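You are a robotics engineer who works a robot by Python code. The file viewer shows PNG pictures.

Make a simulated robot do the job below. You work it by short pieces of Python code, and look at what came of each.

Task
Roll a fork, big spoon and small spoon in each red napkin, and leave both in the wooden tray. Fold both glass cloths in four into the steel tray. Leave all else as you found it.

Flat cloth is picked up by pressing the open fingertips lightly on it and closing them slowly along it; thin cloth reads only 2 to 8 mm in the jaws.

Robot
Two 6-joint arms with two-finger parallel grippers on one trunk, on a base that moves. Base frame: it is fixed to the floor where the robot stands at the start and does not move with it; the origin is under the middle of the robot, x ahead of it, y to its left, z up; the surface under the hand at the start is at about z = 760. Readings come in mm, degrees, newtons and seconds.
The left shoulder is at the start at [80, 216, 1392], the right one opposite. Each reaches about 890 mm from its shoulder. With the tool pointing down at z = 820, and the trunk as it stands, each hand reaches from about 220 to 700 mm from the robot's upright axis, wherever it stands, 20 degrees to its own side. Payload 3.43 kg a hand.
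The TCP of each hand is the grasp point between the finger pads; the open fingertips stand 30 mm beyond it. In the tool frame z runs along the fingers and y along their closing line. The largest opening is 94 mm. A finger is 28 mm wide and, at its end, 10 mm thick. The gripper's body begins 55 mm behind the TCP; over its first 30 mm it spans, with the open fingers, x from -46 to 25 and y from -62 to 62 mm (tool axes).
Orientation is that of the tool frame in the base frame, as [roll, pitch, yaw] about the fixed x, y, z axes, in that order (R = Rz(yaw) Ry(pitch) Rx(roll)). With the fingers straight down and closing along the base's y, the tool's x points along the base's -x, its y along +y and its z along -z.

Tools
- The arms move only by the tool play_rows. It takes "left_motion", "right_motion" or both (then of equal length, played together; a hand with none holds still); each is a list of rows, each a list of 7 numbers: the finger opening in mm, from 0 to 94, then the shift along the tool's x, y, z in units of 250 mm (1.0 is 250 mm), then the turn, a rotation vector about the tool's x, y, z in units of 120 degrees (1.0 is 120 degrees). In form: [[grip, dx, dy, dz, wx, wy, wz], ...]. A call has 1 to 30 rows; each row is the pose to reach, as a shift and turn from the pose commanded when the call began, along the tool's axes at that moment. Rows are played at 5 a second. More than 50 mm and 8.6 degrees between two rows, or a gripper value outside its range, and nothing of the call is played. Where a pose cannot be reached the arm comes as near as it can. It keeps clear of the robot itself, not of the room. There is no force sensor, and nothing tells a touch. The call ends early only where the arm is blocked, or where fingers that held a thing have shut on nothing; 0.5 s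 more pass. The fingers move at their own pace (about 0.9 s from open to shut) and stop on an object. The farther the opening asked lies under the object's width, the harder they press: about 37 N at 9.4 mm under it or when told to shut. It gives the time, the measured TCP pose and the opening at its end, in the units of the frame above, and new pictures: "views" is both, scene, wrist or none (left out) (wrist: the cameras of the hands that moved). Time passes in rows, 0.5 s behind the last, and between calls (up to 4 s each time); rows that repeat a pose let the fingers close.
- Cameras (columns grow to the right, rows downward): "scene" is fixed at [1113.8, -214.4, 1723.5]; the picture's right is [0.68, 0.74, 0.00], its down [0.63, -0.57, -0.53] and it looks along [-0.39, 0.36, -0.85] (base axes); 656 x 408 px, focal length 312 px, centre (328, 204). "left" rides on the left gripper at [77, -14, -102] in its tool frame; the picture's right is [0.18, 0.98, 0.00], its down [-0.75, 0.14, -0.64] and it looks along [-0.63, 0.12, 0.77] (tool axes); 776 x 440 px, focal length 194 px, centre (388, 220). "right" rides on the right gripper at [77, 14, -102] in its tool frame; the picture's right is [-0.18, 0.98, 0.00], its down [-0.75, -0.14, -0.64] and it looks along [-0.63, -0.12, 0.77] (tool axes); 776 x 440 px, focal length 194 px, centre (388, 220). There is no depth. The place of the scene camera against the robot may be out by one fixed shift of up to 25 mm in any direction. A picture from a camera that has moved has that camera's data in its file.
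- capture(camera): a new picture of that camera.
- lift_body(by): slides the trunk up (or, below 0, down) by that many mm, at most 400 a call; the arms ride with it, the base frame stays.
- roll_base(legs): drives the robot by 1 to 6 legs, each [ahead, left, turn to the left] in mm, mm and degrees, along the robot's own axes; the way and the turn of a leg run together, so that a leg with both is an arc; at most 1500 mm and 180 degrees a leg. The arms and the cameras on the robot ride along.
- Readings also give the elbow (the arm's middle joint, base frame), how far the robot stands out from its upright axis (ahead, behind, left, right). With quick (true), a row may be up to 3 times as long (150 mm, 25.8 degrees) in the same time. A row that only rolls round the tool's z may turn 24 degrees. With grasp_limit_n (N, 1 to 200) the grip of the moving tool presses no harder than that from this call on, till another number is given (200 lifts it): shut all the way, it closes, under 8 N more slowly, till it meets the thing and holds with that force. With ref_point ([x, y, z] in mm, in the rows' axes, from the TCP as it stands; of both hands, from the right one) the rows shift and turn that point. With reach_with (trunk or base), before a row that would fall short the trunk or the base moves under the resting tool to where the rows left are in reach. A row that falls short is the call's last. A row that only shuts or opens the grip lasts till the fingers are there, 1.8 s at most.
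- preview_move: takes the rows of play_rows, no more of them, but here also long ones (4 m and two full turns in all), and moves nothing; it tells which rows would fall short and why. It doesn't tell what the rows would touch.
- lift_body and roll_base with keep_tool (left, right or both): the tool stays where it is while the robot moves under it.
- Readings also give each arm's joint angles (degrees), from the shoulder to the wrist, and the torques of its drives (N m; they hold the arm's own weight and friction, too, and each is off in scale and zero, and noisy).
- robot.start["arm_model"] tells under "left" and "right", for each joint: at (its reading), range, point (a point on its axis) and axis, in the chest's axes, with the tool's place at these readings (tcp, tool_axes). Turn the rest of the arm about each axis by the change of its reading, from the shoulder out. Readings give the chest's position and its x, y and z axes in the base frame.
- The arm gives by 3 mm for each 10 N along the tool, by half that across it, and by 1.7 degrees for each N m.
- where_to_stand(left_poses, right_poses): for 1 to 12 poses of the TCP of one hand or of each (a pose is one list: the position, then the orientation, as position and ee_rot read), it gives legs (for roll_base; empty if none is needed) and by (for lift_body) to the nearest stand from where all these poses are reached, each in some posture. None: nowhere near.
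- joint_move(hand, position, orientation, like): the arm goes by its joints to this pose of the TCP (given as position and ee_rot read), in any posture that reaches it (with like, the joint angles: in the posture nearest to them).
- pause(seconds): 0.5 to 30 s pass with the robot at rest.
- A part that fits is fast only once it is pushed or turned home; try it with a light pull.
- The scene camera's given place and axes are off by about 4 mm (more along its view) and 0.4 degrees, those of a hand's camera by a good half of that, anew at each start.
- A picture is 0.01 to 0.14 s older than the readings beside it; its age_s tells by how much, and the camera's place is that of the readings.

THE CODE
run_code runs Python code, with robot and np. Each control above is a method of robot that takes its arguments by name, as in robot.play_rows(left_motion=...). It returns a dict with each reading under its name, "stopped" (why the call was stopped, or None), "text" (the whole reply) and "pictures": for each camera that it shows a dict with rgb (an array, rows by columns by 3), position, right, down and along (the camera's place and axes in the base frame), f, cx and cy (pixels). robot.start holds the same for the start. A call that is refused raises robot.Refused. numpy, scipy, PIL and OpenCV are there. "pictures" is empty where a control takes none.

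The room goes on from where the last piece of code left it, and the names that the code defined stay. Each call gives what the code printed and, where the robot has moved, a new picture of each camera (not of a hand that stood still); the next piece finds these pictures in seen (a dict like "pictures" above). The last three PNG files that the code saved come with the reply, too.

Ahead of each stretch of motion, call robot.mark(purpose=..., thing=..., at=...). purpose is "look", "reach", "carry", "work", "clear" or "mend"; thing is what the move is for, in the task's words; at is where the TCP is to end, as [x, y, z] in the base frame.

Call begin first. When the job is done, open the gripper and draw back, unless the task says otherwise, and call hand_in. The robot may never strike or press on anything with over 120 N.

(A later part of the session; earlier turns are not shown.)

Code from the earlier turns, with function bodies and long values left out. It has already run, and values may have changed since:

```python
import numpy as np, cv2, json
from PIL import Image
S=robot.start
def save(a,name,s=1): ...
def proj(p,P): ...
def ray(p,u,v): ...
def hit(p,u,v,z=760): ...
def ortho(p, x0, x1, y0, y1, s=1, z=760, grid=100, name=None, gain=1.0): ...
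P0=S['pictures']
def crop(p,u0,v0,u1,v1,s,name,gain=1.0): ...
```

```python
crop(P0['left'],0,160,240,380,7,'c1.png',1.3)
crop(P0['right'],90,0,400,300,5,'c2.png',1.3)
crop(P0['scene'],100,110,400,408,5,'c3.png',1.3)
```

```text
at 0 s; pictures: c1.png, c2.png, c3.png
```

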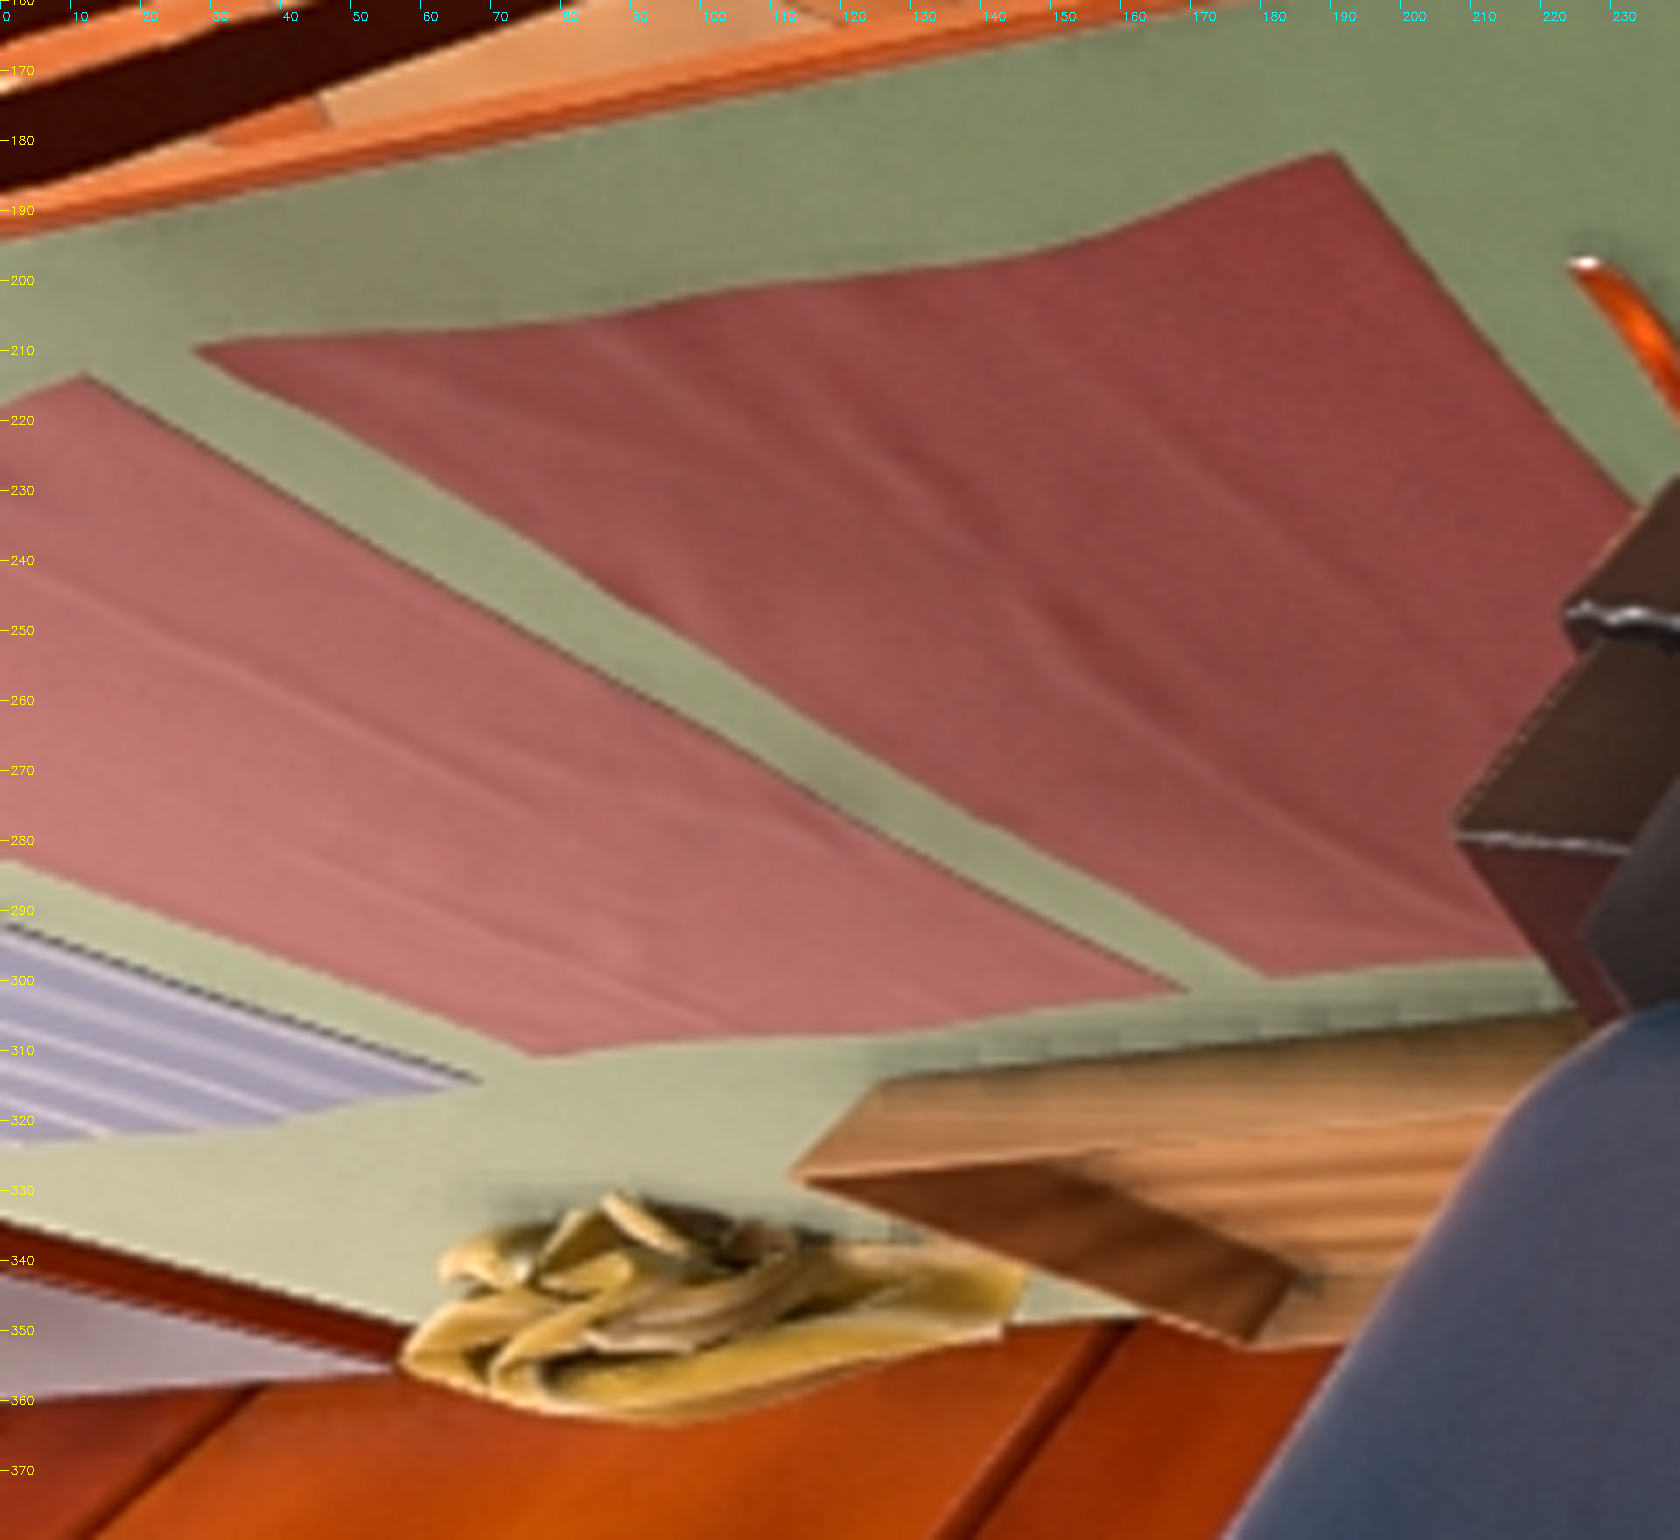

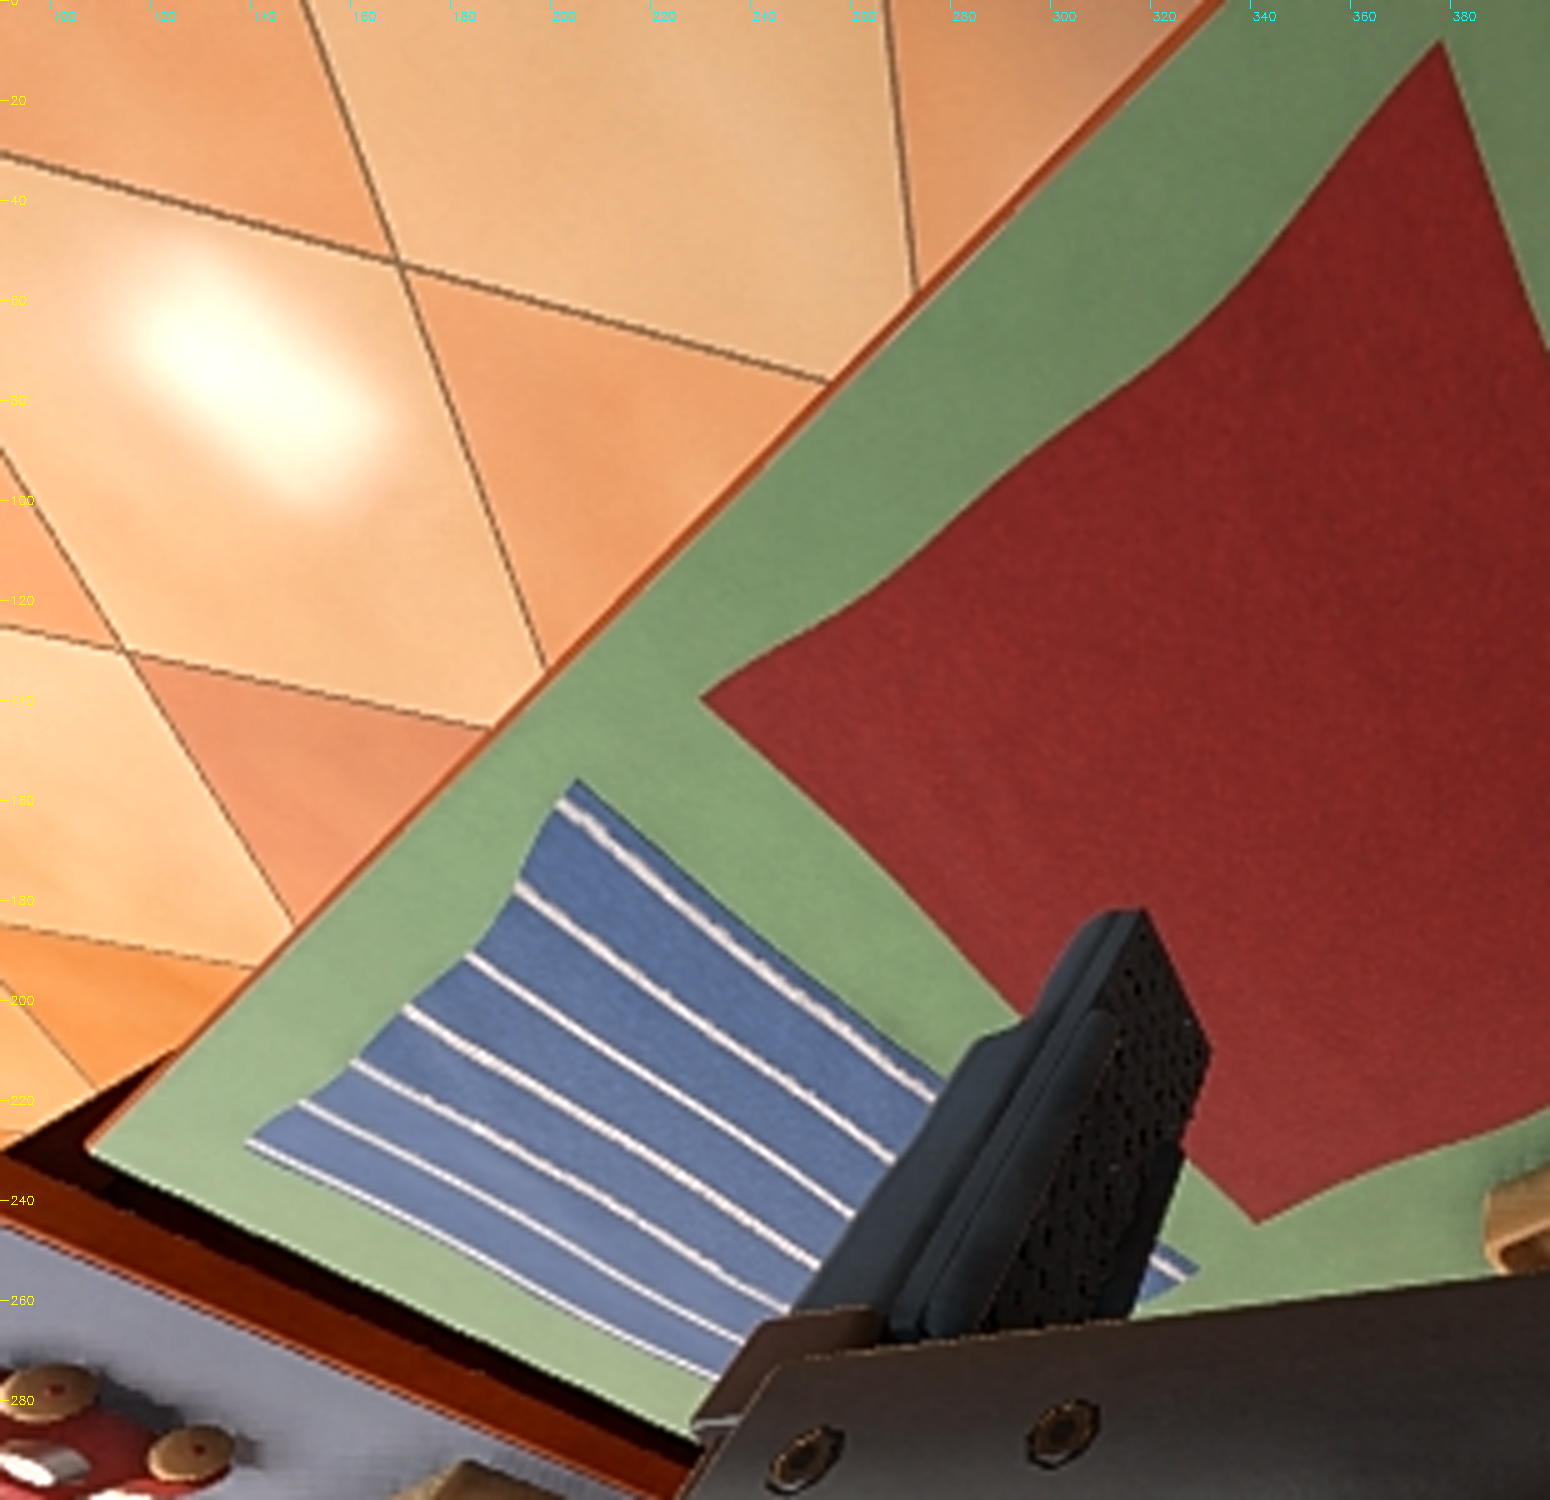

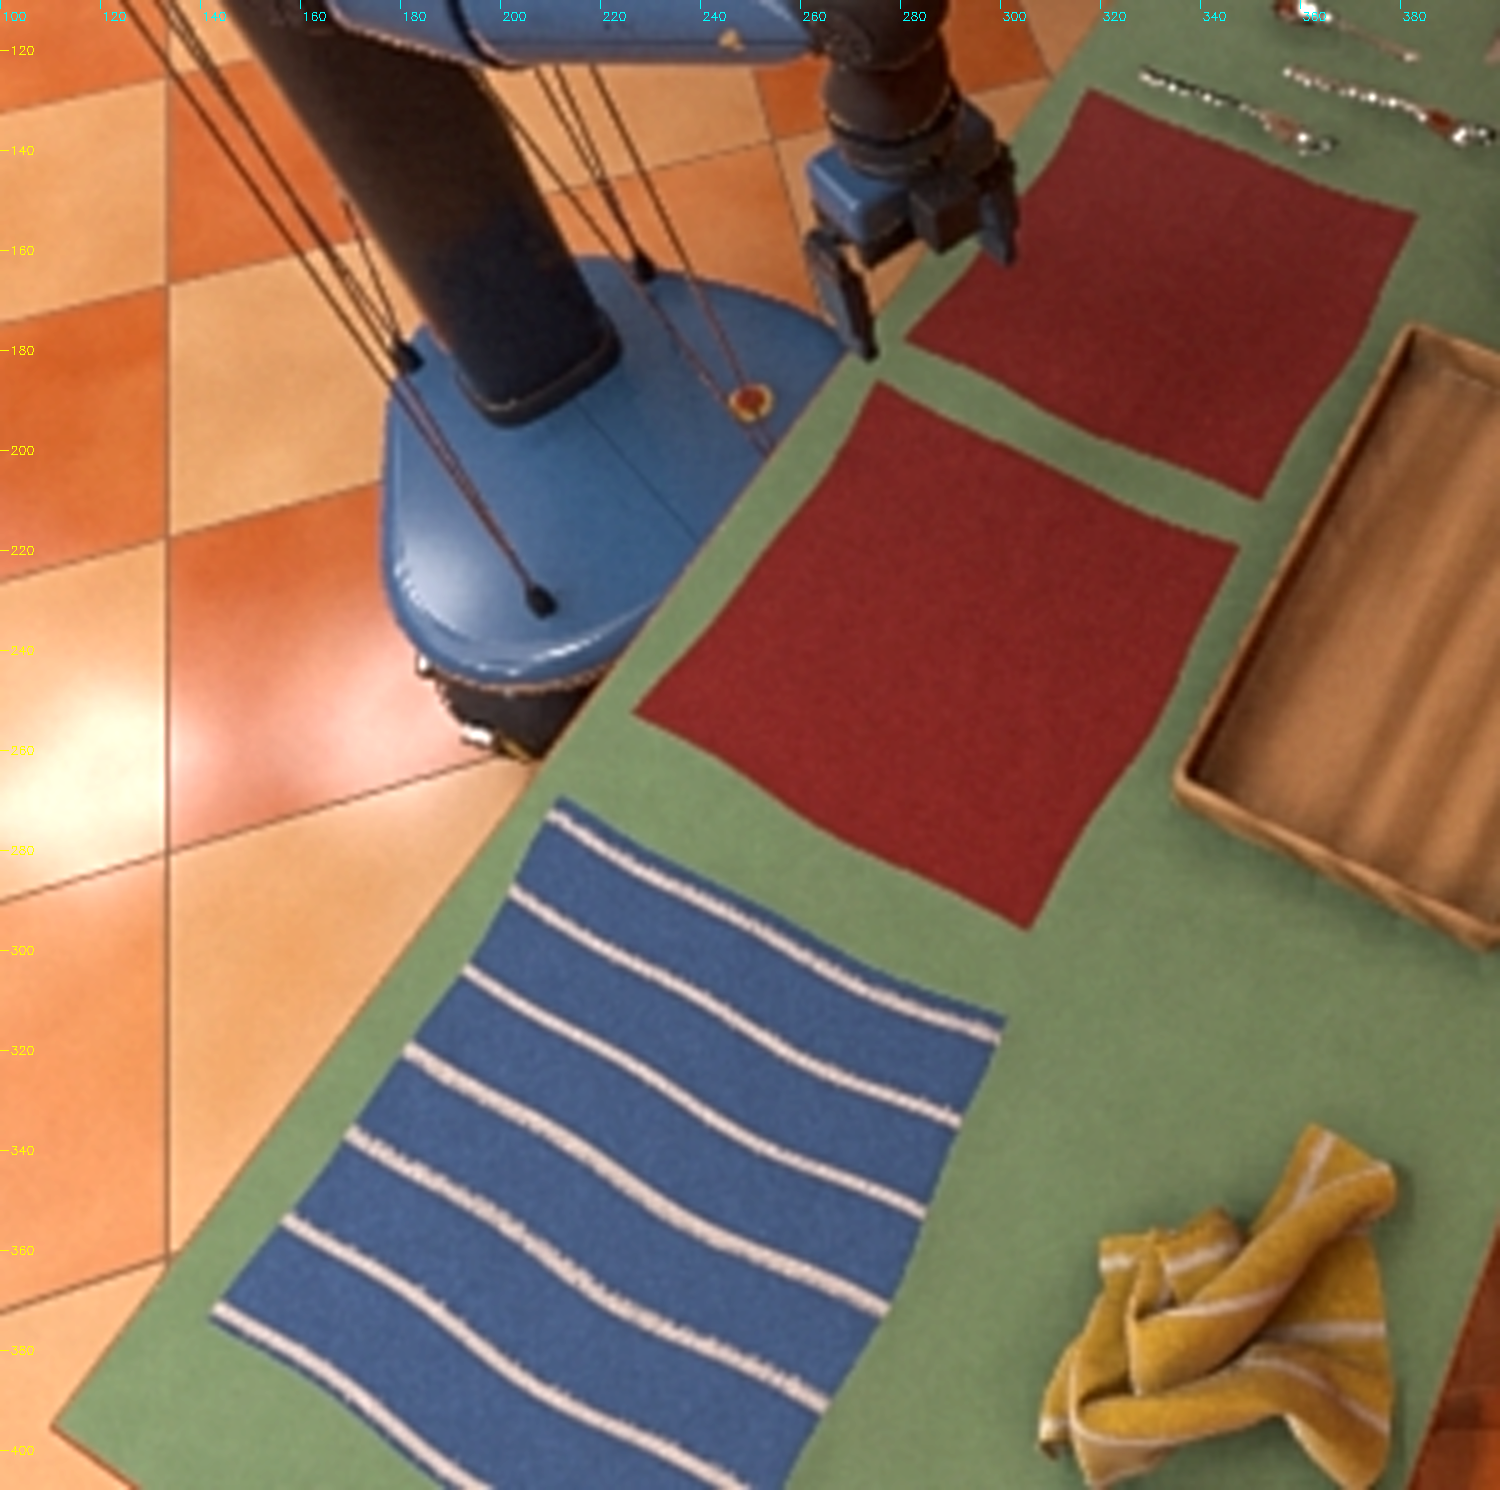

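```python
from scipy.optimize import least_squares
from scipy.spatial.transform import Rotation as Rot
obs={ # name: {cam:(u,v)}
'n1_nl':{'scene':(317.7,127.4),'left':(190.6,181.2)},
'n1_nr':{'scene':(280.6,178.2),'left':(26.8,209.8)},
'n1_fr':{'scene':(352.2,210.2),'left':(181,300)},
'n1_fl':{'scene':(383.5,152.7),'right':(675.3,95.5)},
'n2_nl':{'scene':(275.4,185.8),'left':(12,213.2),'right':(378.2,7.6)},
'n2_nr':{'scene':(226.4,252.4),'right':(229.8,139.4)},
'n2_fr':{'scene':(305.6,296.2),'right':(341.2,244.8),'left':(77,311)},
'n2_fl':{'scene':(348,219.2),'left':(170.5,301.4)},
'b_nl':{'scene':(211.4,269.2),'right':(205.4,155.4)},
'b_nr':{'scene':(141.6,373.8),'right':(138.6,229.2)},
'b_fl':{'scene':(301.4,313.6),'right':(330,253.6),'left':(69,314.3)},
't_nl':{'scene':(349,73.8),'left':(460.2,104.4)},
't_nr':{'scene':(111,395.4),'right':(108,230.2)},
}
names=list(obs)
def adj(p,sh,rv):
    R=Rot.from_rotvec(np.radians(rv)).as_matrix(); q=dict(p)
    q['position']=np.asarray(p['position'])+sh
    for k in('right','down','along'): q[k]=R@np.asarray(p[k])
    return q
def res(x):
    z=x[0]; cams={c:adj(P0[c],x[1+6*i:4+6*i],x[4+6*i:7+6*i]) for i,c in enumerate(['scene','left','right'])}
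    r=[]
    for j,n in enumerate(names):
        P=[x[19+2*j],x[20+2*j],z+(0 if n[0]=='t' else 1.5)]
        for c,uv in obs[n].items(): r+=list((proj(cams[c],P)[0]-uv)/0.4)
    r+=list(x[1:4]/14)+list(x[4:7]/.3)
    for i in(1,2): r+=list(x[1+6*i:4+6*i]/1.6)+list(x[4+6*i:7+6*i]/.18)
    return np.array(r)
x0=np.r_[760,np.zeros(18),np.concatenate([hit(P0['scene'],*obs[n]['scene'])[:2] for n in names])]
f=least_squares(res,x0); x=f.x
cov=np.linalg.inv(f.jac.T@f.jac)
np.set_printoptions(precision=2,suppress=True,linewidth=160)
print('z',x[0],np.sqrt(cov[0,0]),'\n',x[1:19].reshape(3,6),f.cost)
pts={n:x[19+2*j:21+2*j] for j,n in enumerate(names)}
d=pts['t_nl']-pts['t_nr']; TH=np.degrees(np.arctan2(-d[0],d[1])); print(TH,np.linalg.norm(d))
SC=(x[1:4].copy(),x[4:7].copy())
```

```text
z 762.9735936699759 1.7989530831270895 
 [[-6.17 13.85  1.28 -0.14 -0.04 -0.08]
 [ 0.15  0.3   0.3   0.21 -0.1  -0.06]
 [-0.06 -0.48 -0.32 -0.11  0.    0.11]] 14.104490608537581
20.67182685425337 1495.202369270151
at 0 s; pictures: none, as the robot has not moved
```

```python
TH=20.67; ZT=761.0
RT=Rot.from_euler('z',TH,degrees=True).as_matrix()   # table frame -> base frame
def B(p): return RT@np.asarray(p,float)
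def T(p): return RT.T@np.asarray(p,float)
def camT(p,name=None):
    q=adj(p,*SC) if name=='scene' else dict(p)
    for k in('position','right','down','along'): q[k]=T(q[k])
    return q
C0={c:camT(P0[c],c) for c in P0}
ortho(C0['scene'],400,1150,-900,720,1.2,z=ZT,name='o1.png',gain=1.3)
ortho(C0['scene'],430,880,200,700,3,z=ZT+8,name='o2.png',gain=1.4,grid=50)
for n in names: print(n,T([*pts[n],0])[:2])
for h in('left','right'): print(h,T(S[h+'_position']))
# arm model
AM=S['arm_model']
def fk(h,q):
    m=AM[h]; R=np.eye(3); t=np.zeros(3); js=[]
    for i in range(7):
        js.append(R@np.array(m['point'][i])+t)
        if i==2: continue
        ax=np.array(m['axis'][i]); ax=ax/np.linalg.norm(ax); p=np.array(m['point'][i])
        Ri=Rot.from_rotvec(ax*np.radians(q[i]-m['at'][i])).as_matrix()
        t=R@(p-Ri@p)+t; R=R@Ri
    return R@np.array(m['tcp'])+t, R@np.array(m['tool_axes']).T, js
for h in('left','right'):
    print(h,fk(h,[0,0,0,0,0,0,0]))
    print(h,fk(h,[0,0,0,90,0,-90,0]))
```

```text
n1_nl [484.85 275.74]
n1_nr [482.93 -30.96]
n1_fr [785.34 -35.55]
n1_fl [790.13 266.25]
n2_nl [484.54 -66.65]
n2_nr [ 481.9 -369.1]
n2_fr [ 785.87 -377.15]
n2_fl [788.49 -72.69]
b_nl [ 475.28 -435.64]
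b_nr [ 490.3 -760.2]
b_fl [ 799.15 -426.89]
t_nl [453.41 661.38]
t_nr [ 453.46 -833.82]
left [474.57 572.32 917.5 ]
right [ 596.11 -118.87 1007.  ]
left (array([  79.77,  215.68, -884.66]), array([[-1., -0.,  0.],
       [-0.,  1.,  0.],
       [-0.,  0., -1.]]), [array([ 79.7, 215.4, 102.1]), array([ 79.69, 215.43,   0.3 ]), array([  79.71,  215.49, -108.46]), array([ 116.75,  215.54, -362.11]), array([  79.71,  215.5 , -463.77]), array([  79.71,  215.55, -679.66]), array([  79.7 ,  215.59, -749.66])])
left (array([ 434.36,  215.6 , -604.15]), array([[-1.,  0.,  0.],
       [ 0.,  1.,  0.],
       [-0.,  0., -1.]]), [array([ 79.7, 215.4, 102.1]), array([ 79.69, 215.43,   0.3 ]), array([  79.71,  215.49, -108.46]), array([ 116.75,  215.54, -362.11]), array([ 218.41,  215.48, -399.16]), array([ 434.3 ,  215.48, -399.15]), array([ 434.29,  215.52, -469.15])])
right (array([  79.85, -215.79, -884.79]), array([[-1., -0.,  0.],
       [-0.,  1.,  0.],
       [-0.,  0., -1.]]), [array([  79.7, -215.9,  102.1]), array([  79.69, -215.89,    0.2 ]), array([  79.76, -215.84, -108.55]), array([ 116.82, -215.8 , -362.22]), array([  79.82, -215.78, -463.84]), array([  79.84, -215.79, -679.79]), array([  79.85, -215.76, -749.79])])
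right (array([ 434.4 , -215.79, -604.19]), array([[-1., -0.,  0.],
       [-0.,  1.,  0.],
       [-0.,  0., -1.]]), [array([  79.7, -215.9,  102.1]), array([  79.69, -215.89,    0.2 ]), array([  79.76, -215.84, -108.55]), array([ 116.82, -215.8 , -362.22]), array([ 218.44, -215.79, -399.22]), array([ 434.39, -215.83, -399.19]), array([ 434.4 , -215.78, -469.19])])
at 0 s; pictures: o1.png, o2.png
```

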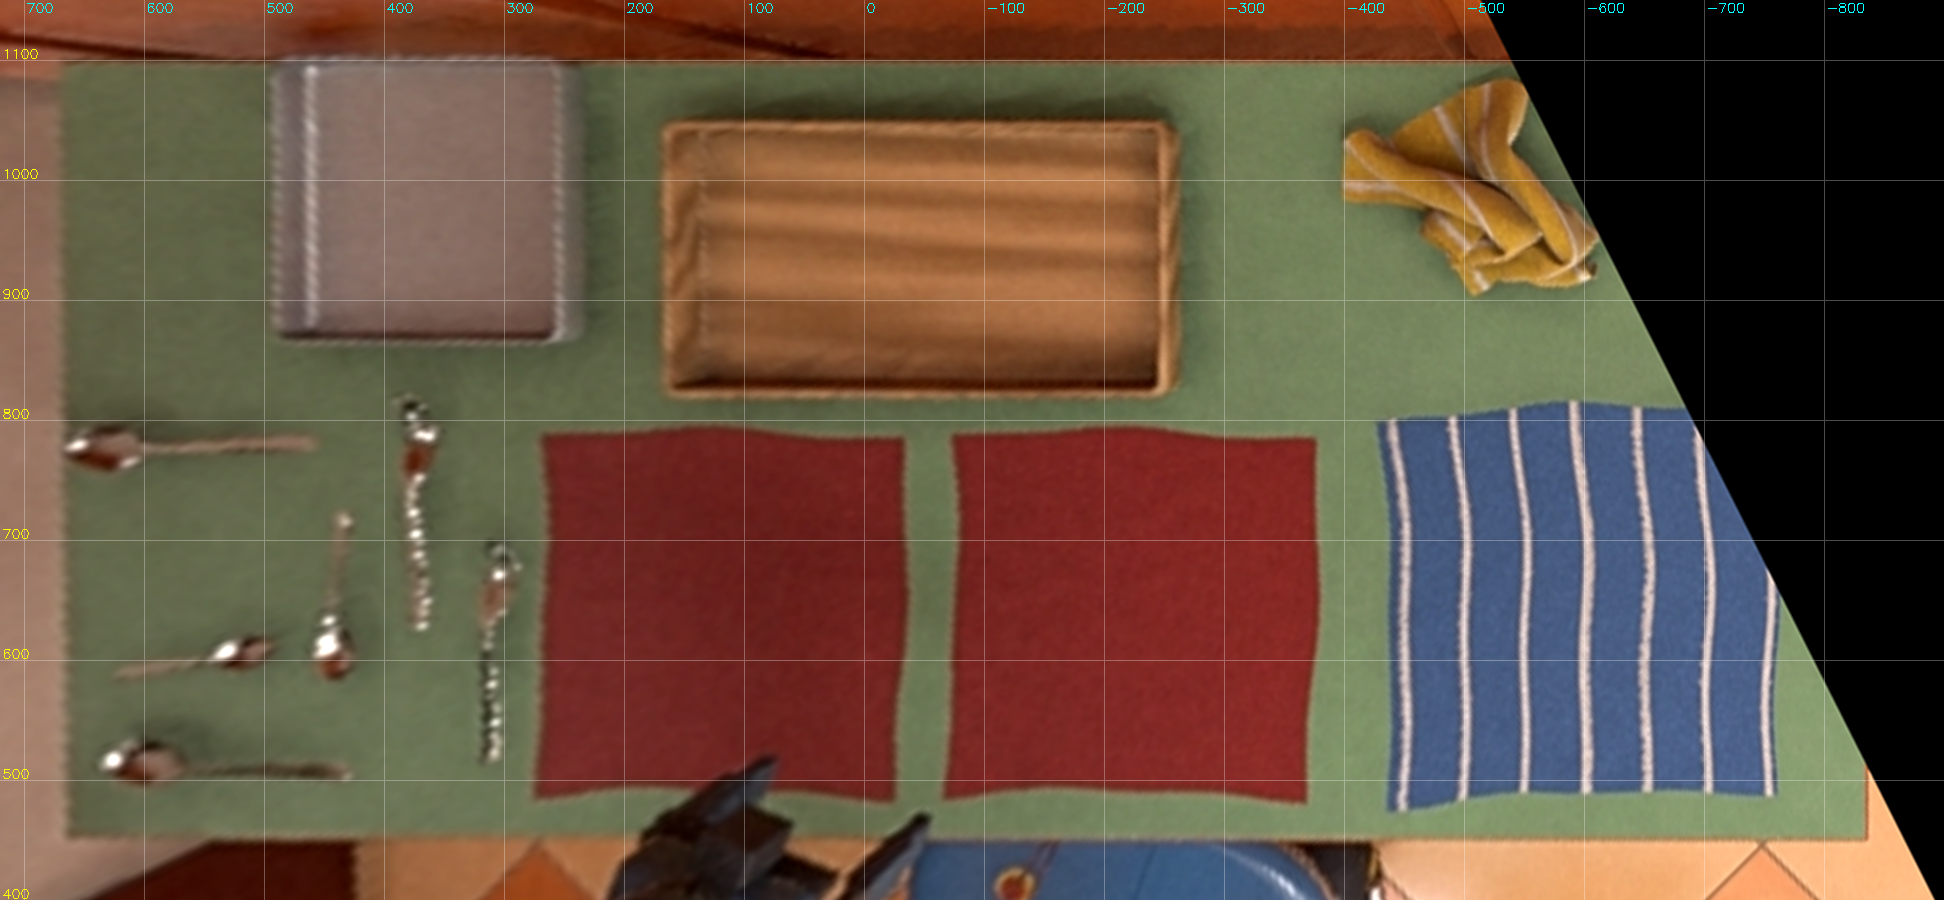

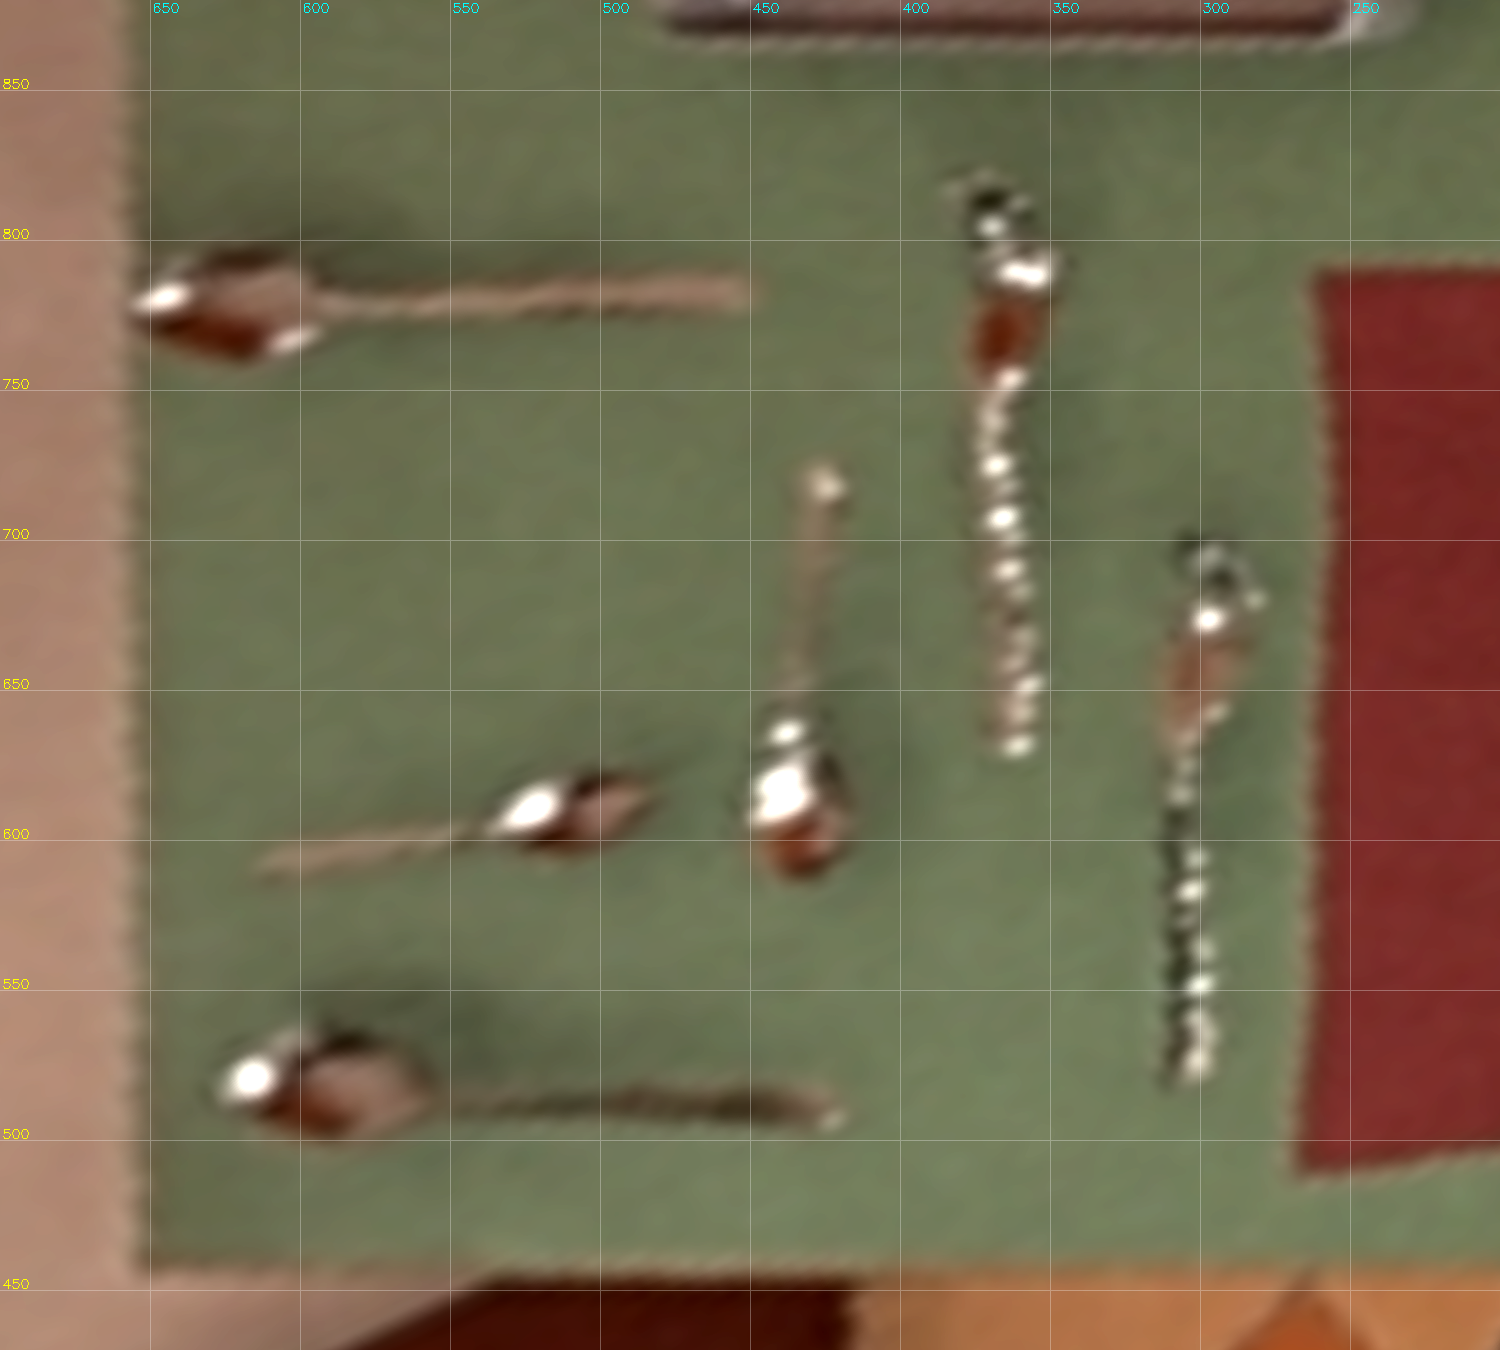

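```python
crop(P0['left'],0,0,600,220,3,'c1.png',1.3)
pl=P0['left']; ps=adj(P0['scene'],*SC)
def tri(obsl):
    A=np.zeros((3,3)); b=np.zeros(3)
    for p,u,v in obsl:
        r=ray(p,u,v); r=r/np.linalg.norm(r); M=np.eye(3)-np.outer(r,r); A+=M; b+=M@p['position']
    X=np.linalg.solve(A,b)
    return X,[np.round(proj(p,X)[0]-(u,v),1) for p,u,v in obsl]
r=ray(pl,170,27); o=pl['position']; print('front anchor if y=0',o+r*(0-o[1])/r[1])
for uv in[(208,231),(229,164),(181,182),(250,190),(208,190)]:
    print(uv,[hit(ps,*uv,z) for z in(200,300)])
for uv in[(251,195),(232,160),(218,123),(243,192),(200,133)]:
    r=ray(ps,*uv); o=ps['position']; print('wire y=0',uv,o+r*(0-o[1])/r[1])
# skirting of left wall
for uv in[(510,192),(535,90),(558,5)]: print('wall foot',hit(C0['left'],*uv,0))
print('leg foot',hit(C0['left'],396,75,0))
```

```text
front anchor if y=0 [219.64   0.   165.22]
(208, 231) [array([  97.54, -164.21,  200.  ]), array([ 163.79, -166.59,  300.  ])]
(229, 164) [array([-220.94,  178.36,  200.  ]), array([-133.81,  153.51,  300.  ])]
(181, 182) [array([-299.16, -110.37,  200.  ]), array([-206.9 , -116.29,  300.  ])]
(250, 190) [array([ 29.65, 161.14, 200.  ]), array([100.35, 137.42, 300.  ])]
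(208, 190) [array([-138.5 ,  -21.58,  200.  ]), array([-56.78, -33.32, 300.  ])]
wire y=0 (251, 195) [501.15   0.   839.72]
wire y=0 (232, 160) [451.63   0.   980.02]
wire y=0 (218, 123) [ 460.46    0.   1138.68]
wire y=0 (243, 192) [428.53   0.   778.41]
wire y=0 (200, 133) [224.69   0.   925.6 ]
wall foot [1146.01 1207.97    0.  ]
wall foot [ 616.15 1199.38    0.  ]
wall foot [ 360.79 1202.78    0.  ]
leg foot [458.2  606.99   0.  ]
at 0 s; pictures: c1.png
```

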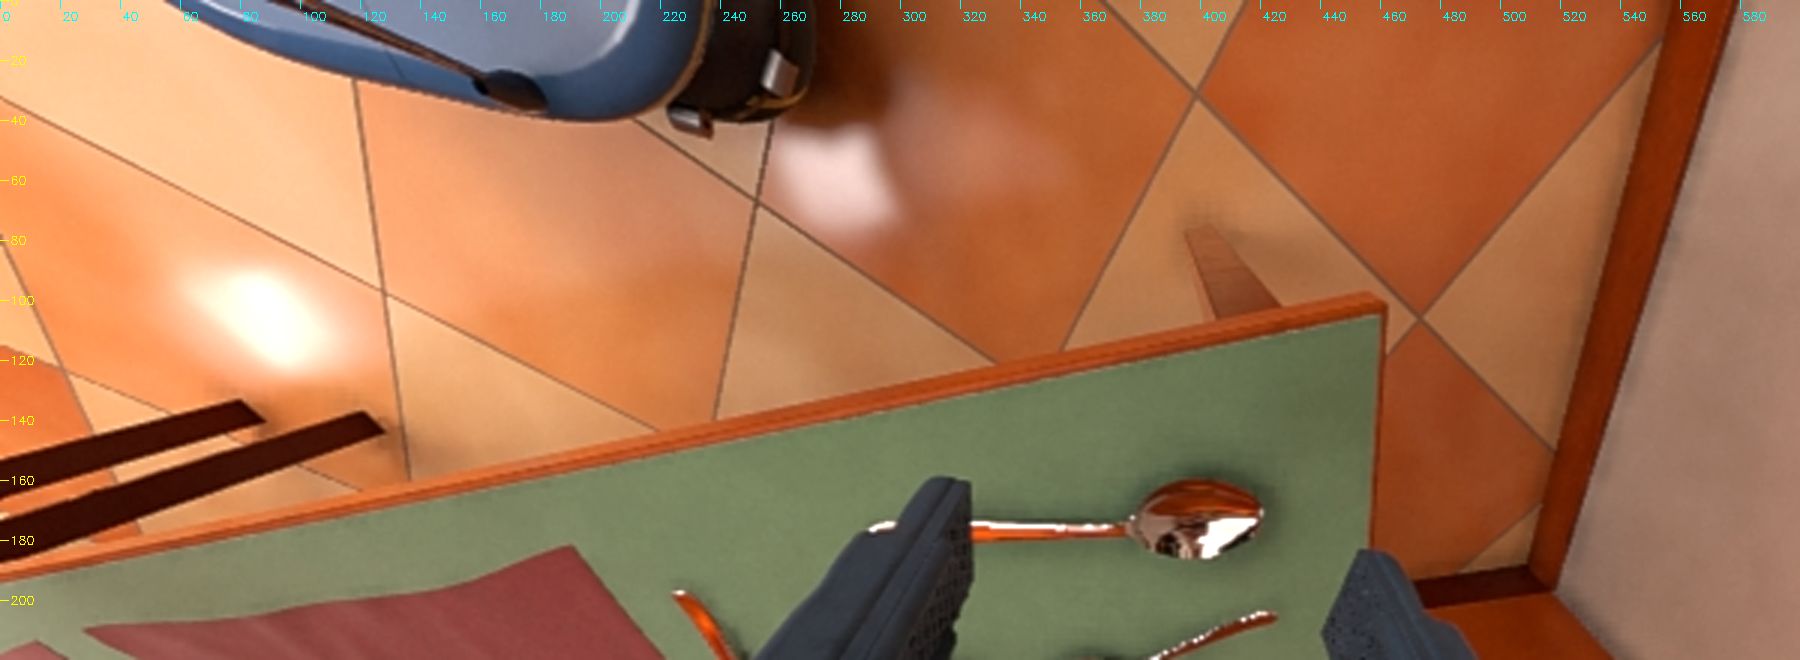

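```python
IDX=[0,1,3,4,5,6]
_M={h:dict(ax=np.array([np.array(a)/max(np.linalg.norm(a),1e-9) for a in AM[h]['axis']]),pt=np.array(AM[h]['point']),at=np.array(AM[h]['at']),tcp=np.array(AM[h]['tcp']),R=np.array(AM[h]['tool_axes']).T,rg=np.array(AM[h]['range'])) for h in AM}
def _rot(ax,a):
    K=np.array([[0,-ax[2],ax[1]],[ax[2],0,-ax[0]],[-ax[1],ax[0],0]]); return np.eye(3)+np.sin(a)*K+(1-np.cos(a))*K@K
def fkj(h,q):
    m=_M[h]; R=np.eye(3); t=np.zeros(3); ps=[];axs=[]
    for i in IDX:
        p=m['pt'][i]; ps.append(R@p+t); axs.append(R@m['ax'][i])
        Ri=_rot(m['ax'][i],np.radians(q[i]-m['at'][i])); t=R@(p-Ri@p)+t; R=R@Ri
    P=R@m['tcp']+t; ps=np.array(ps); axs=np.array(axs)
    J=np.vstack([np.cross(axs,P-ps).T,200*axs.T])
    return P,R@m['R'],J,ps
def ik(h,P,R,q0):
    q=np.array(q0,float)
    for it in range(60):
        p,r,J,ps=fkj(h,q); e=np.r_[P-p,200*Rot.from_matrix(R@r.T).as_rotvec()]
        if np.linalg.norm(e)<.2: break
        dq=np.degrees(np.linalg.solve(J.T@J+100*np.eye(6),J.T@e)); dq*=min(1,15/np.abs(dq).max())
        q[IDX]+=dq; q[3]=max(q[3],-10)
    rg=_M[h]['rg']; marg=min(min(q[i]-rg[i,0],rg[i,1]-q[i]) for i in IDX)
    return q,np.linalg.norm(e),marg,ps
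RD=np.diag([-1.,1,-1])
def ori(yaw=0,tilt=0,side=0):
    # table frame. yaw 0: closes along b, camera toward robot. tilt>0: tips point away from robot. side>0: tips point left
    return (Rot.from_euler('x',side,degrees=True)*Rot.from_euler('y',-tilt,degrees=True)*Rot.from_euler('z',yaw,degrees=True)).as_matrix()@RD
def reach(h,p,R,stand,q0=None):
    a0,b0,hd,zc=stand; Rs=Rot.from_euler('z',hd,degrees=True).as_matrix()
    P=Rs.T@(np.array(p,float)-[a0,b0,zc]); Rr=Rs.T@R
    if q0 is None:
        q0=[0,40,0,60,0,-100,0]; sg=1 if h=='left' else -1
        ang=np.degrees(np.arctan2(P[1]-sg*216,P[0]-80)); q0[0]=sg*ang
        xx=-Rr[:,0]; yw=np.degrees(np.arctan2(xx[1],xx[0])); q0[6]=sg*(yw-ang)
    q,e,m,ps=ik(h,P,Rr,q0)
    return q,e,m,(Rs@ps.T).T+[a0,b0,zc]
tests=[('left',(781,540,794),ori(-90)),('left',(735,119,800),ori(-90)),('left',(735,366,794),ori(0)),('left',(735,119,800),ori(90)),('left',(735,366,794),ori(-180)),('left',(660,430,794),ori(0)),
('left',(500,245,791),ori(-90)),('right',(500,-5,791),ori(90)),('left',(775,245,791),ori(-90)),('right',(775,-5,791),ori(90)),('left',(860,245,850),ori(-90,20)),('right',(860,-5,850),ori(90,20)),
('left',(980,10,800),ori(-90,35)),('right',(980,-130,800),ori(90,35)),('left',(474,572,917),ori(-20))]
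for st in[(180,130,0,1392),(180,130,0,1300),(220,130,0,1392),(220,130,0,1320)]:
    print(st)
    for h,p,R in tests:
        q,e,m,ps=reach(h,p,R,st); print('  ',h,p,q.round(0),round(e,1),round(m),ps[2].round(0))
```

```text
(180, 130, 0, 1392)
   left (781, 540, 794) [  20.   44.    0.   23.    0.  -67. -110.] 0.1 21 [ 521.  443. 1158.]
   left (735, 119, 800) [-25.  32.   0.  47.   0. -79. -65.] 0.1 36 [ 460.  250. 1104.]
   left (735, 366, 794) [  2.  21.   0.  64.   0. -84.  -2.] 0.1 31 [ 423.  353. 1067.]
   left (735, 119, 800) [-25.  32.   0.  47.   0. -79. 115.] 0.1 36 [ 461.  250. 1104.]
   left (735, 366, 794) [   2.   21.    0.   64.    0.  -84. -182.] 0.1 -10 [ 423.  353. 1067.]
   left (660, 430, 794) [ 12.   9.   0.  81.   0. -89. -12.] 0.0 26 [ 350.  365. 1040.]
   left (500, 245, 791) [-23. -15.   0. 105.   0. -90. -67.] 0.0 25 [ 207.  368. 1033.]
   right (500, -5, 791) [-19. -16.   0. 106.  -0. -90. -71.] 0.0 25 [ 199. -106. 1034.]
   left (775, 245, 791) [-11.  32.   0.  44.   0. -77. -79.] 0.1 38 [ 480.  303. 1105.]
   right (775, -5, 791) [ -9.  31.   0.  46.  -0. -77. -81.] 0.1 38 [ 477.  -52. 1102.]
   left (860, 245, 850) [-11.  33.   0.  52.  -4. -65. -78.] 0.0 50 [ 482.  303. 1107.]
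   right (860, -5, 850) [ -9.  32.   0.  54.  -3. -66. -81.] 0.0 49 [ 480.  -52. 1104.]
   left (980, 10, 800) [-29.  56.   0.   3. -18. -26. -52.] 123.6 1 [ 522.  201. 1185.]
   right (980, -130, 800) [  4.  47.   0.  17.   3. -27. -96.] 56.1 15 [ 573. -109. 1208.]
   left (474, 572, 917) [  47.   -5.    0.  119.   -0. -114.  -67.] 0.0 1 [ 264.  350. 1028.]
(180, 130, 0, 1300)
   left (781, 540, 794) [  20.   35.    0.   57.    0.  -92. -110.] 0.1 23 [ 482.  429. 1024.]
   left (735, 119, 800) [-25.  29.   0.  69.   0. -98. -65.] 0.2 17 [ 446.  257. 1000.]
   left (735, 366, 794) [   2.   20.    0.   82.    0. -102.   -2.] 0.0 13 [417. 352. 972.]
   left (735, 119, 800) [-25.  29.   0.  69.   0. -98. 115.] 0.2 17 [ 446.  257. 1000.]
   left (735, 366, 794) [   2.   20.    0.   82.    0. -102. -182.] 0.0 -10 [417. 352. 972.]
   left (660, 430, 794) [  12.    9.    0.   97.    0. -106.  -12.] 0.0 9 [351. 365. 948.]
   left (500, 245, 791) [ -23.  -14.    0.  121.    0. -107.  -67.] 0.0 8 [210. 367. 940.]
   right (500, -5, 791) [ -19.  -16.    0.  122.   -0. -107.  -71.] 0.0 8 [ 201. -105.  941.]
   left (775, 245, 791) [-11.  28.   0.  68.   0. -96. -79.] 0.0 19 [461. 306. 999.]
   right (775, -5, 791) [ -9.  28.   0.  69.  -0. -96. -81.] 0.0 19 [459. -55. 997.]
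   left (860, 245, 850) [-11.  32.   0.  71.  -4. -83. -79.] 0.0 32 [ 477.  304. 1011.]
   right (860, -5, 850) [ -9.  31.   0.  72.  -3. -83. -81.] 0.0 32 [ 476.  -53. 1009.]
   left (980, 10, 800) [-29.  62.   0.   3. -20. -33. -51.] 78.7 1 [ 539.  192. 1124.]
   right (980, -130, 800) [  4.  53.   0.  17.   4. -35. -97.] 7.1 15 [ 589. -110. 1147.]
   left (474, 572, 917) [  47.    2.    0.  130.    0. -132.  -67.] 0.0 -17 [294. 381. 939.]
(220, 130, 0, 1392)
   left (781, 540, 794) [  22.   30.    0.   48.    0.  -79. -112.] 0.1 36 [ 499.  426. 1098.]
   left (735, 119, 800) [-27.  24.   0.  61.   0. -84. -63.] 0.1 31 [ 458.  263. 1075.]
   left (735, 366, 794) [  3.  13.   0.  74.   0. -88.  -3.] 0.0 27 [ 419.  351. 1048.]
   left (735, 119, 800) [-27.  24.   0.  61.   0. -84. 117.] 0.1 31 [ 458.  263. 1075.]
   left (735, 366, 794) [   3.   13.    0.   74.    0.  -88. -183.] 0.0 -11 [ 420.  351. 1048.]
   left (660, 430, 794) [ 13.   2.   0.  88.   0. -91. -13.] 0.1 24 [ 350.  357. 1032.]
   left (500, 245, 791) [-27. -21.   0. 109.   0. -89. -63.] 0.0 26 [ 217.  387. 1040.]
   right (500, -5, 791) [-22. -22.   0. 110.  -0. -88. -68.] 0.1 27 [ 207. -123. 1042.]
   left (775, 245, 791) [-12.  23.   0.  60.   0. -83. -78.] 0.1 32 [ 471.  309. 1073.]
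   right (775, -5, 791) [-10.  22.   0.  61.  -0. -83. -80.] 0.1 32 [ 468.  -57. 1071.]
   left (860, 245, 850) [-12.  24.   0.  66.  -4. -71. -78.] 0.1 44 [ 478.  309. 1077.]
   right (860, -5, 850) [ -9.  24.   0.  67.  -3. -71. -80.] 0.1 44 [ 476.  -57. 1075.]
   left (980, 10, 800) [-31.  54.   0.   6. -21. -28. -48.] 96.5 4 [ 549.  199. 1170.]
   right (980, -130, 800) [  4.  49.   0.   9.   5. -22. -98.] 24.8 7 [ 568. -107. 1147.]
   left (474, 572, 917) [  52.   -9.    0.  123.   -0. -114.  -72.] 0.0 1 [ 288.  330. 1029.]
(220, 130, 0, 1320)
   left (781, 540, 794) [  22.   27.    0.   66.    0.  -94. -112.] 0.0 21 [ 485.  420. 1016.]
   left (735, 119, 800) [-27.  22.   0.  76.   0. -98. -63.] 0.0 17 [451. 267. 999.]
   left (735, 366, 794) [   3.   13.    0.   88.    0. -101.   -3.] 0.0 14 [417. 351. 975.]
   left (735, 119, 800) [-27.  22.   0.  76.   0. -98. 118.] 0.0 17 [452. 267. 999.]
   left (735, 366, 794) [   3.   13.    0.   88.    0. -101. -183.] 0.0 -11 [417. 351. 975.]
   left (660, 430, 794) [  13.    2.    0.  101.    0. -104.  -13.] 0.0 11 [351. 358. 960.]
   left (500, 245, 791) [ -27.  -21.    0.  122.    0. -102.  -63.] 0.1 13 [215. 388. 968.]
   right (500, -5, 791) [ -22.  -22.    0.  123.   -0. -101.  -68.] 0.0 14 [ 204. -124.  971.]
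   left (775, 245, 791) [-12.  21.   0.  75.   0. -97. -78.] 0.0 18 [462. 311. 996.]
   right (775, -5, 791) [-10.  21.   0.  76.  -0. -97. -80.] 0.0 18 [460. -59. 994.]
   left (860, 245, 850) [-12.  24.   0.  79.  -4. -84. -79.] 0.0 31 [ 479.  309. 1005.]
   right (860, -5, 850) [ -9.  24.   0.  80.  -3. -84. -81.] 0.1 31 [ 477.  -57. 1003.]
   left (980, 10, 800) [-31.  58.   0.   7. -23. -35. -47.] 59.4 5 [ 561.  191. 1119.]
   right (980, -130, 800) [  4.  40.   0.  39.   4. -44. -96.] 0.1 37 [ 558. -106. 1064.]
   left (474, 572, 917) [  52.   -4.    0.  132.   -0. -128.  -72.] 0.0 -13 [307. 355. 956.]
at 0 s; pictures: none, as the robot has not moved
```

```python
ST={'r':S}
CMD={}; GRIP={'left':94.,'right':94.}
def poseT(r,h):
    return T(r[h+'_position']), RT.T@Rot.from_euler('xyz',r[h+'_ee_rot'],degrees=True).as_matrix()
def stand(r=None):
    r=r or ST['r']; c=T(r['chest position']); ax=T(r['chest axes'][0]); return (c[0],c[1],np.degrees(np.arctan2(ax[1],ax[0])),c[2])
def sync(r,hands=('left','right')):
    ST['r']=r
    for h in hands: CMD[h]=poseT(r,h)
def show(r=None):
    r=r or ST['r']
    print('t',r['time_s'],'stopped',r['stopped'],'stand',np.round(stand(r),1))
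    for h in('left','right'):
        p,R=poseT(r,h); c,Rc=CMD[h]
        print(' ',h,p.round(1),'err',(p-c).round(1),round(np.degrees(Rot.from_matrix(R@Rc.T).magnitude()),1),'grip',r[h+'_grip_width'],'q',np.round(r[h+'_joint angles']))
def mark(purpose,thing,at): robot.mark(purpose=purpose,thing=thing,at=[float(v) for v in B(at)])
mark('reach','big spoon',(482,743,917))
r=robot.roll_base(legs=[[230,83,20.6]])
sync(r); show(); print(r['text'])
```

```text
t 2.8 stopped None stand [ 232.7   37.2   -0.6 1391.9]
  left [482.3 737.5 918.1] err [0. 0. 0.] 0.0 grip 94.0 q [  72.   27.    0.   77.    0. -104.  -72.]
  right [ 833.4  130.  1007.6] err [0. 0. 0.] 0.0 grip 94.0 q [ -31.   47.    0.   57.    0. -104.   31.]
time_s: 2.8
left_position: [190.9, 860.3, 918.1]
left_ee_rot: [-179.9, 0.0, -159.9]
left_grip_width: 94.0
left_joint angles: [71.7, 26.8, 0.0, 76.7, 0.0, -103.5, -71.6]
left_joint torques: [1.96, 17.72, 0.15, 9.2, 0.06, 0.02, 0.27]
left_elbow: [201.0, 544.0, 1085.1]
right_position: [733.9, 415.8, 1007.6]
right_ee_rot: [-180.0, 0.0, -159.9]
right_grip_width: 94.0
right_joint angles: [-31.2, 47.0, 0.0, 56.9, 0.0, -103.9, 31.2]
right_joint torques: [-0.23, 21.72, -1.48, 6.69, 0.16, -0.04, -0.1]
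right_elbow: [536.0, 169.0, 1172.0]
trunk travel left (down, up): [-723.0, 117.0]
robot x, y, heading: [204.5, 119.5, 20.2]
stands out: [650.0, 380.0, 760.0, 360.0]
chest position: [204.6, 116.9, 1391.9]
chest axes: [[0.9394, 0.3427, 0.0007], [-0.3427, 0.9394, 0.0002], [-0.0006, -0.0004, 1.0]]
at 3 s; pictures: scene, right, left
```

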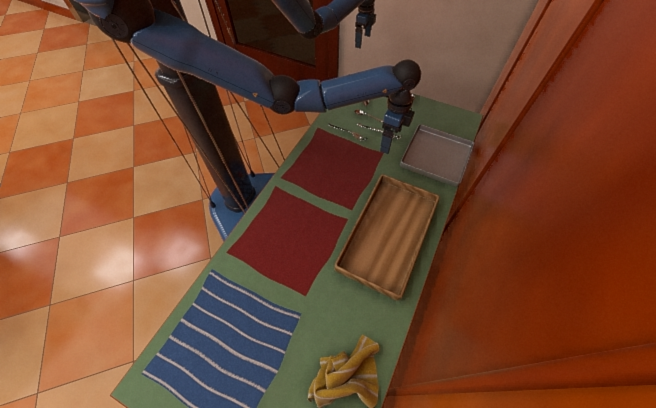

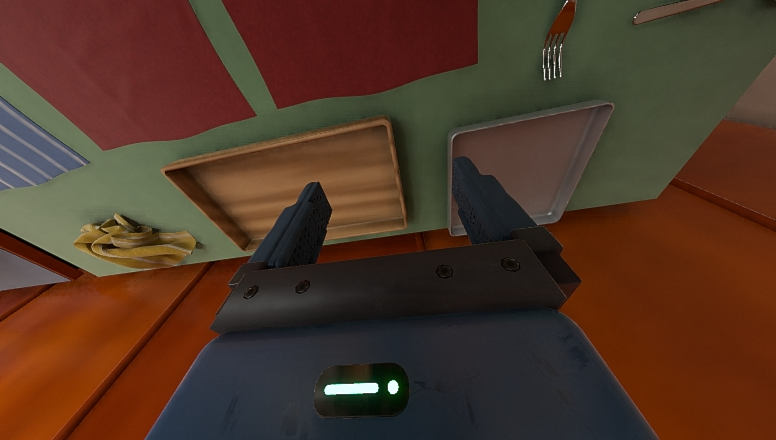

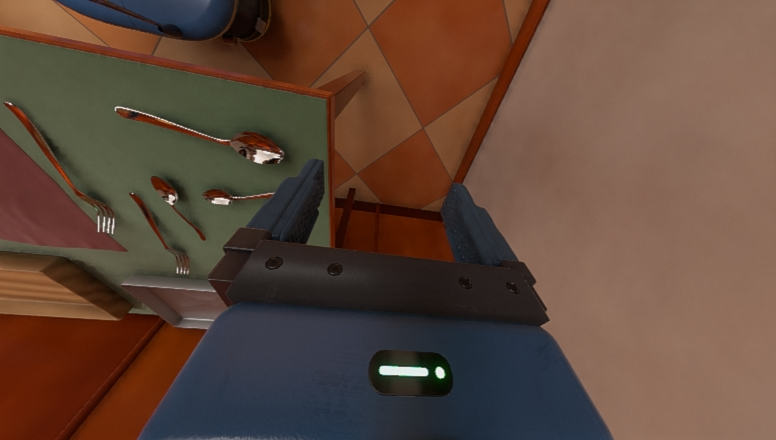

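```python
HIST=[C0]
def look():
    global C
    C={c:camT(p,c) for c,p in seen.items()}; HIST.append(C); return C
C1=look()
crop(C1['left'],0,20,350,330,5,'c1.png',1.2)
crop(C1['right'],380,0,776,260,4,'c2.png',1.3)
a=ortho(C1['left'],430,880,200,700,2,z=ZT,gain=1.2,grid=50); b=ortho(C1['right'],430,880,200,700,2,z=ZT,gain=1.3,grid=50)
Image.fromarray(np.hstack([a,b])).save('o1.png')
```

```text
at 3 s; pictures: c1.png, c2.png, o1.png
```

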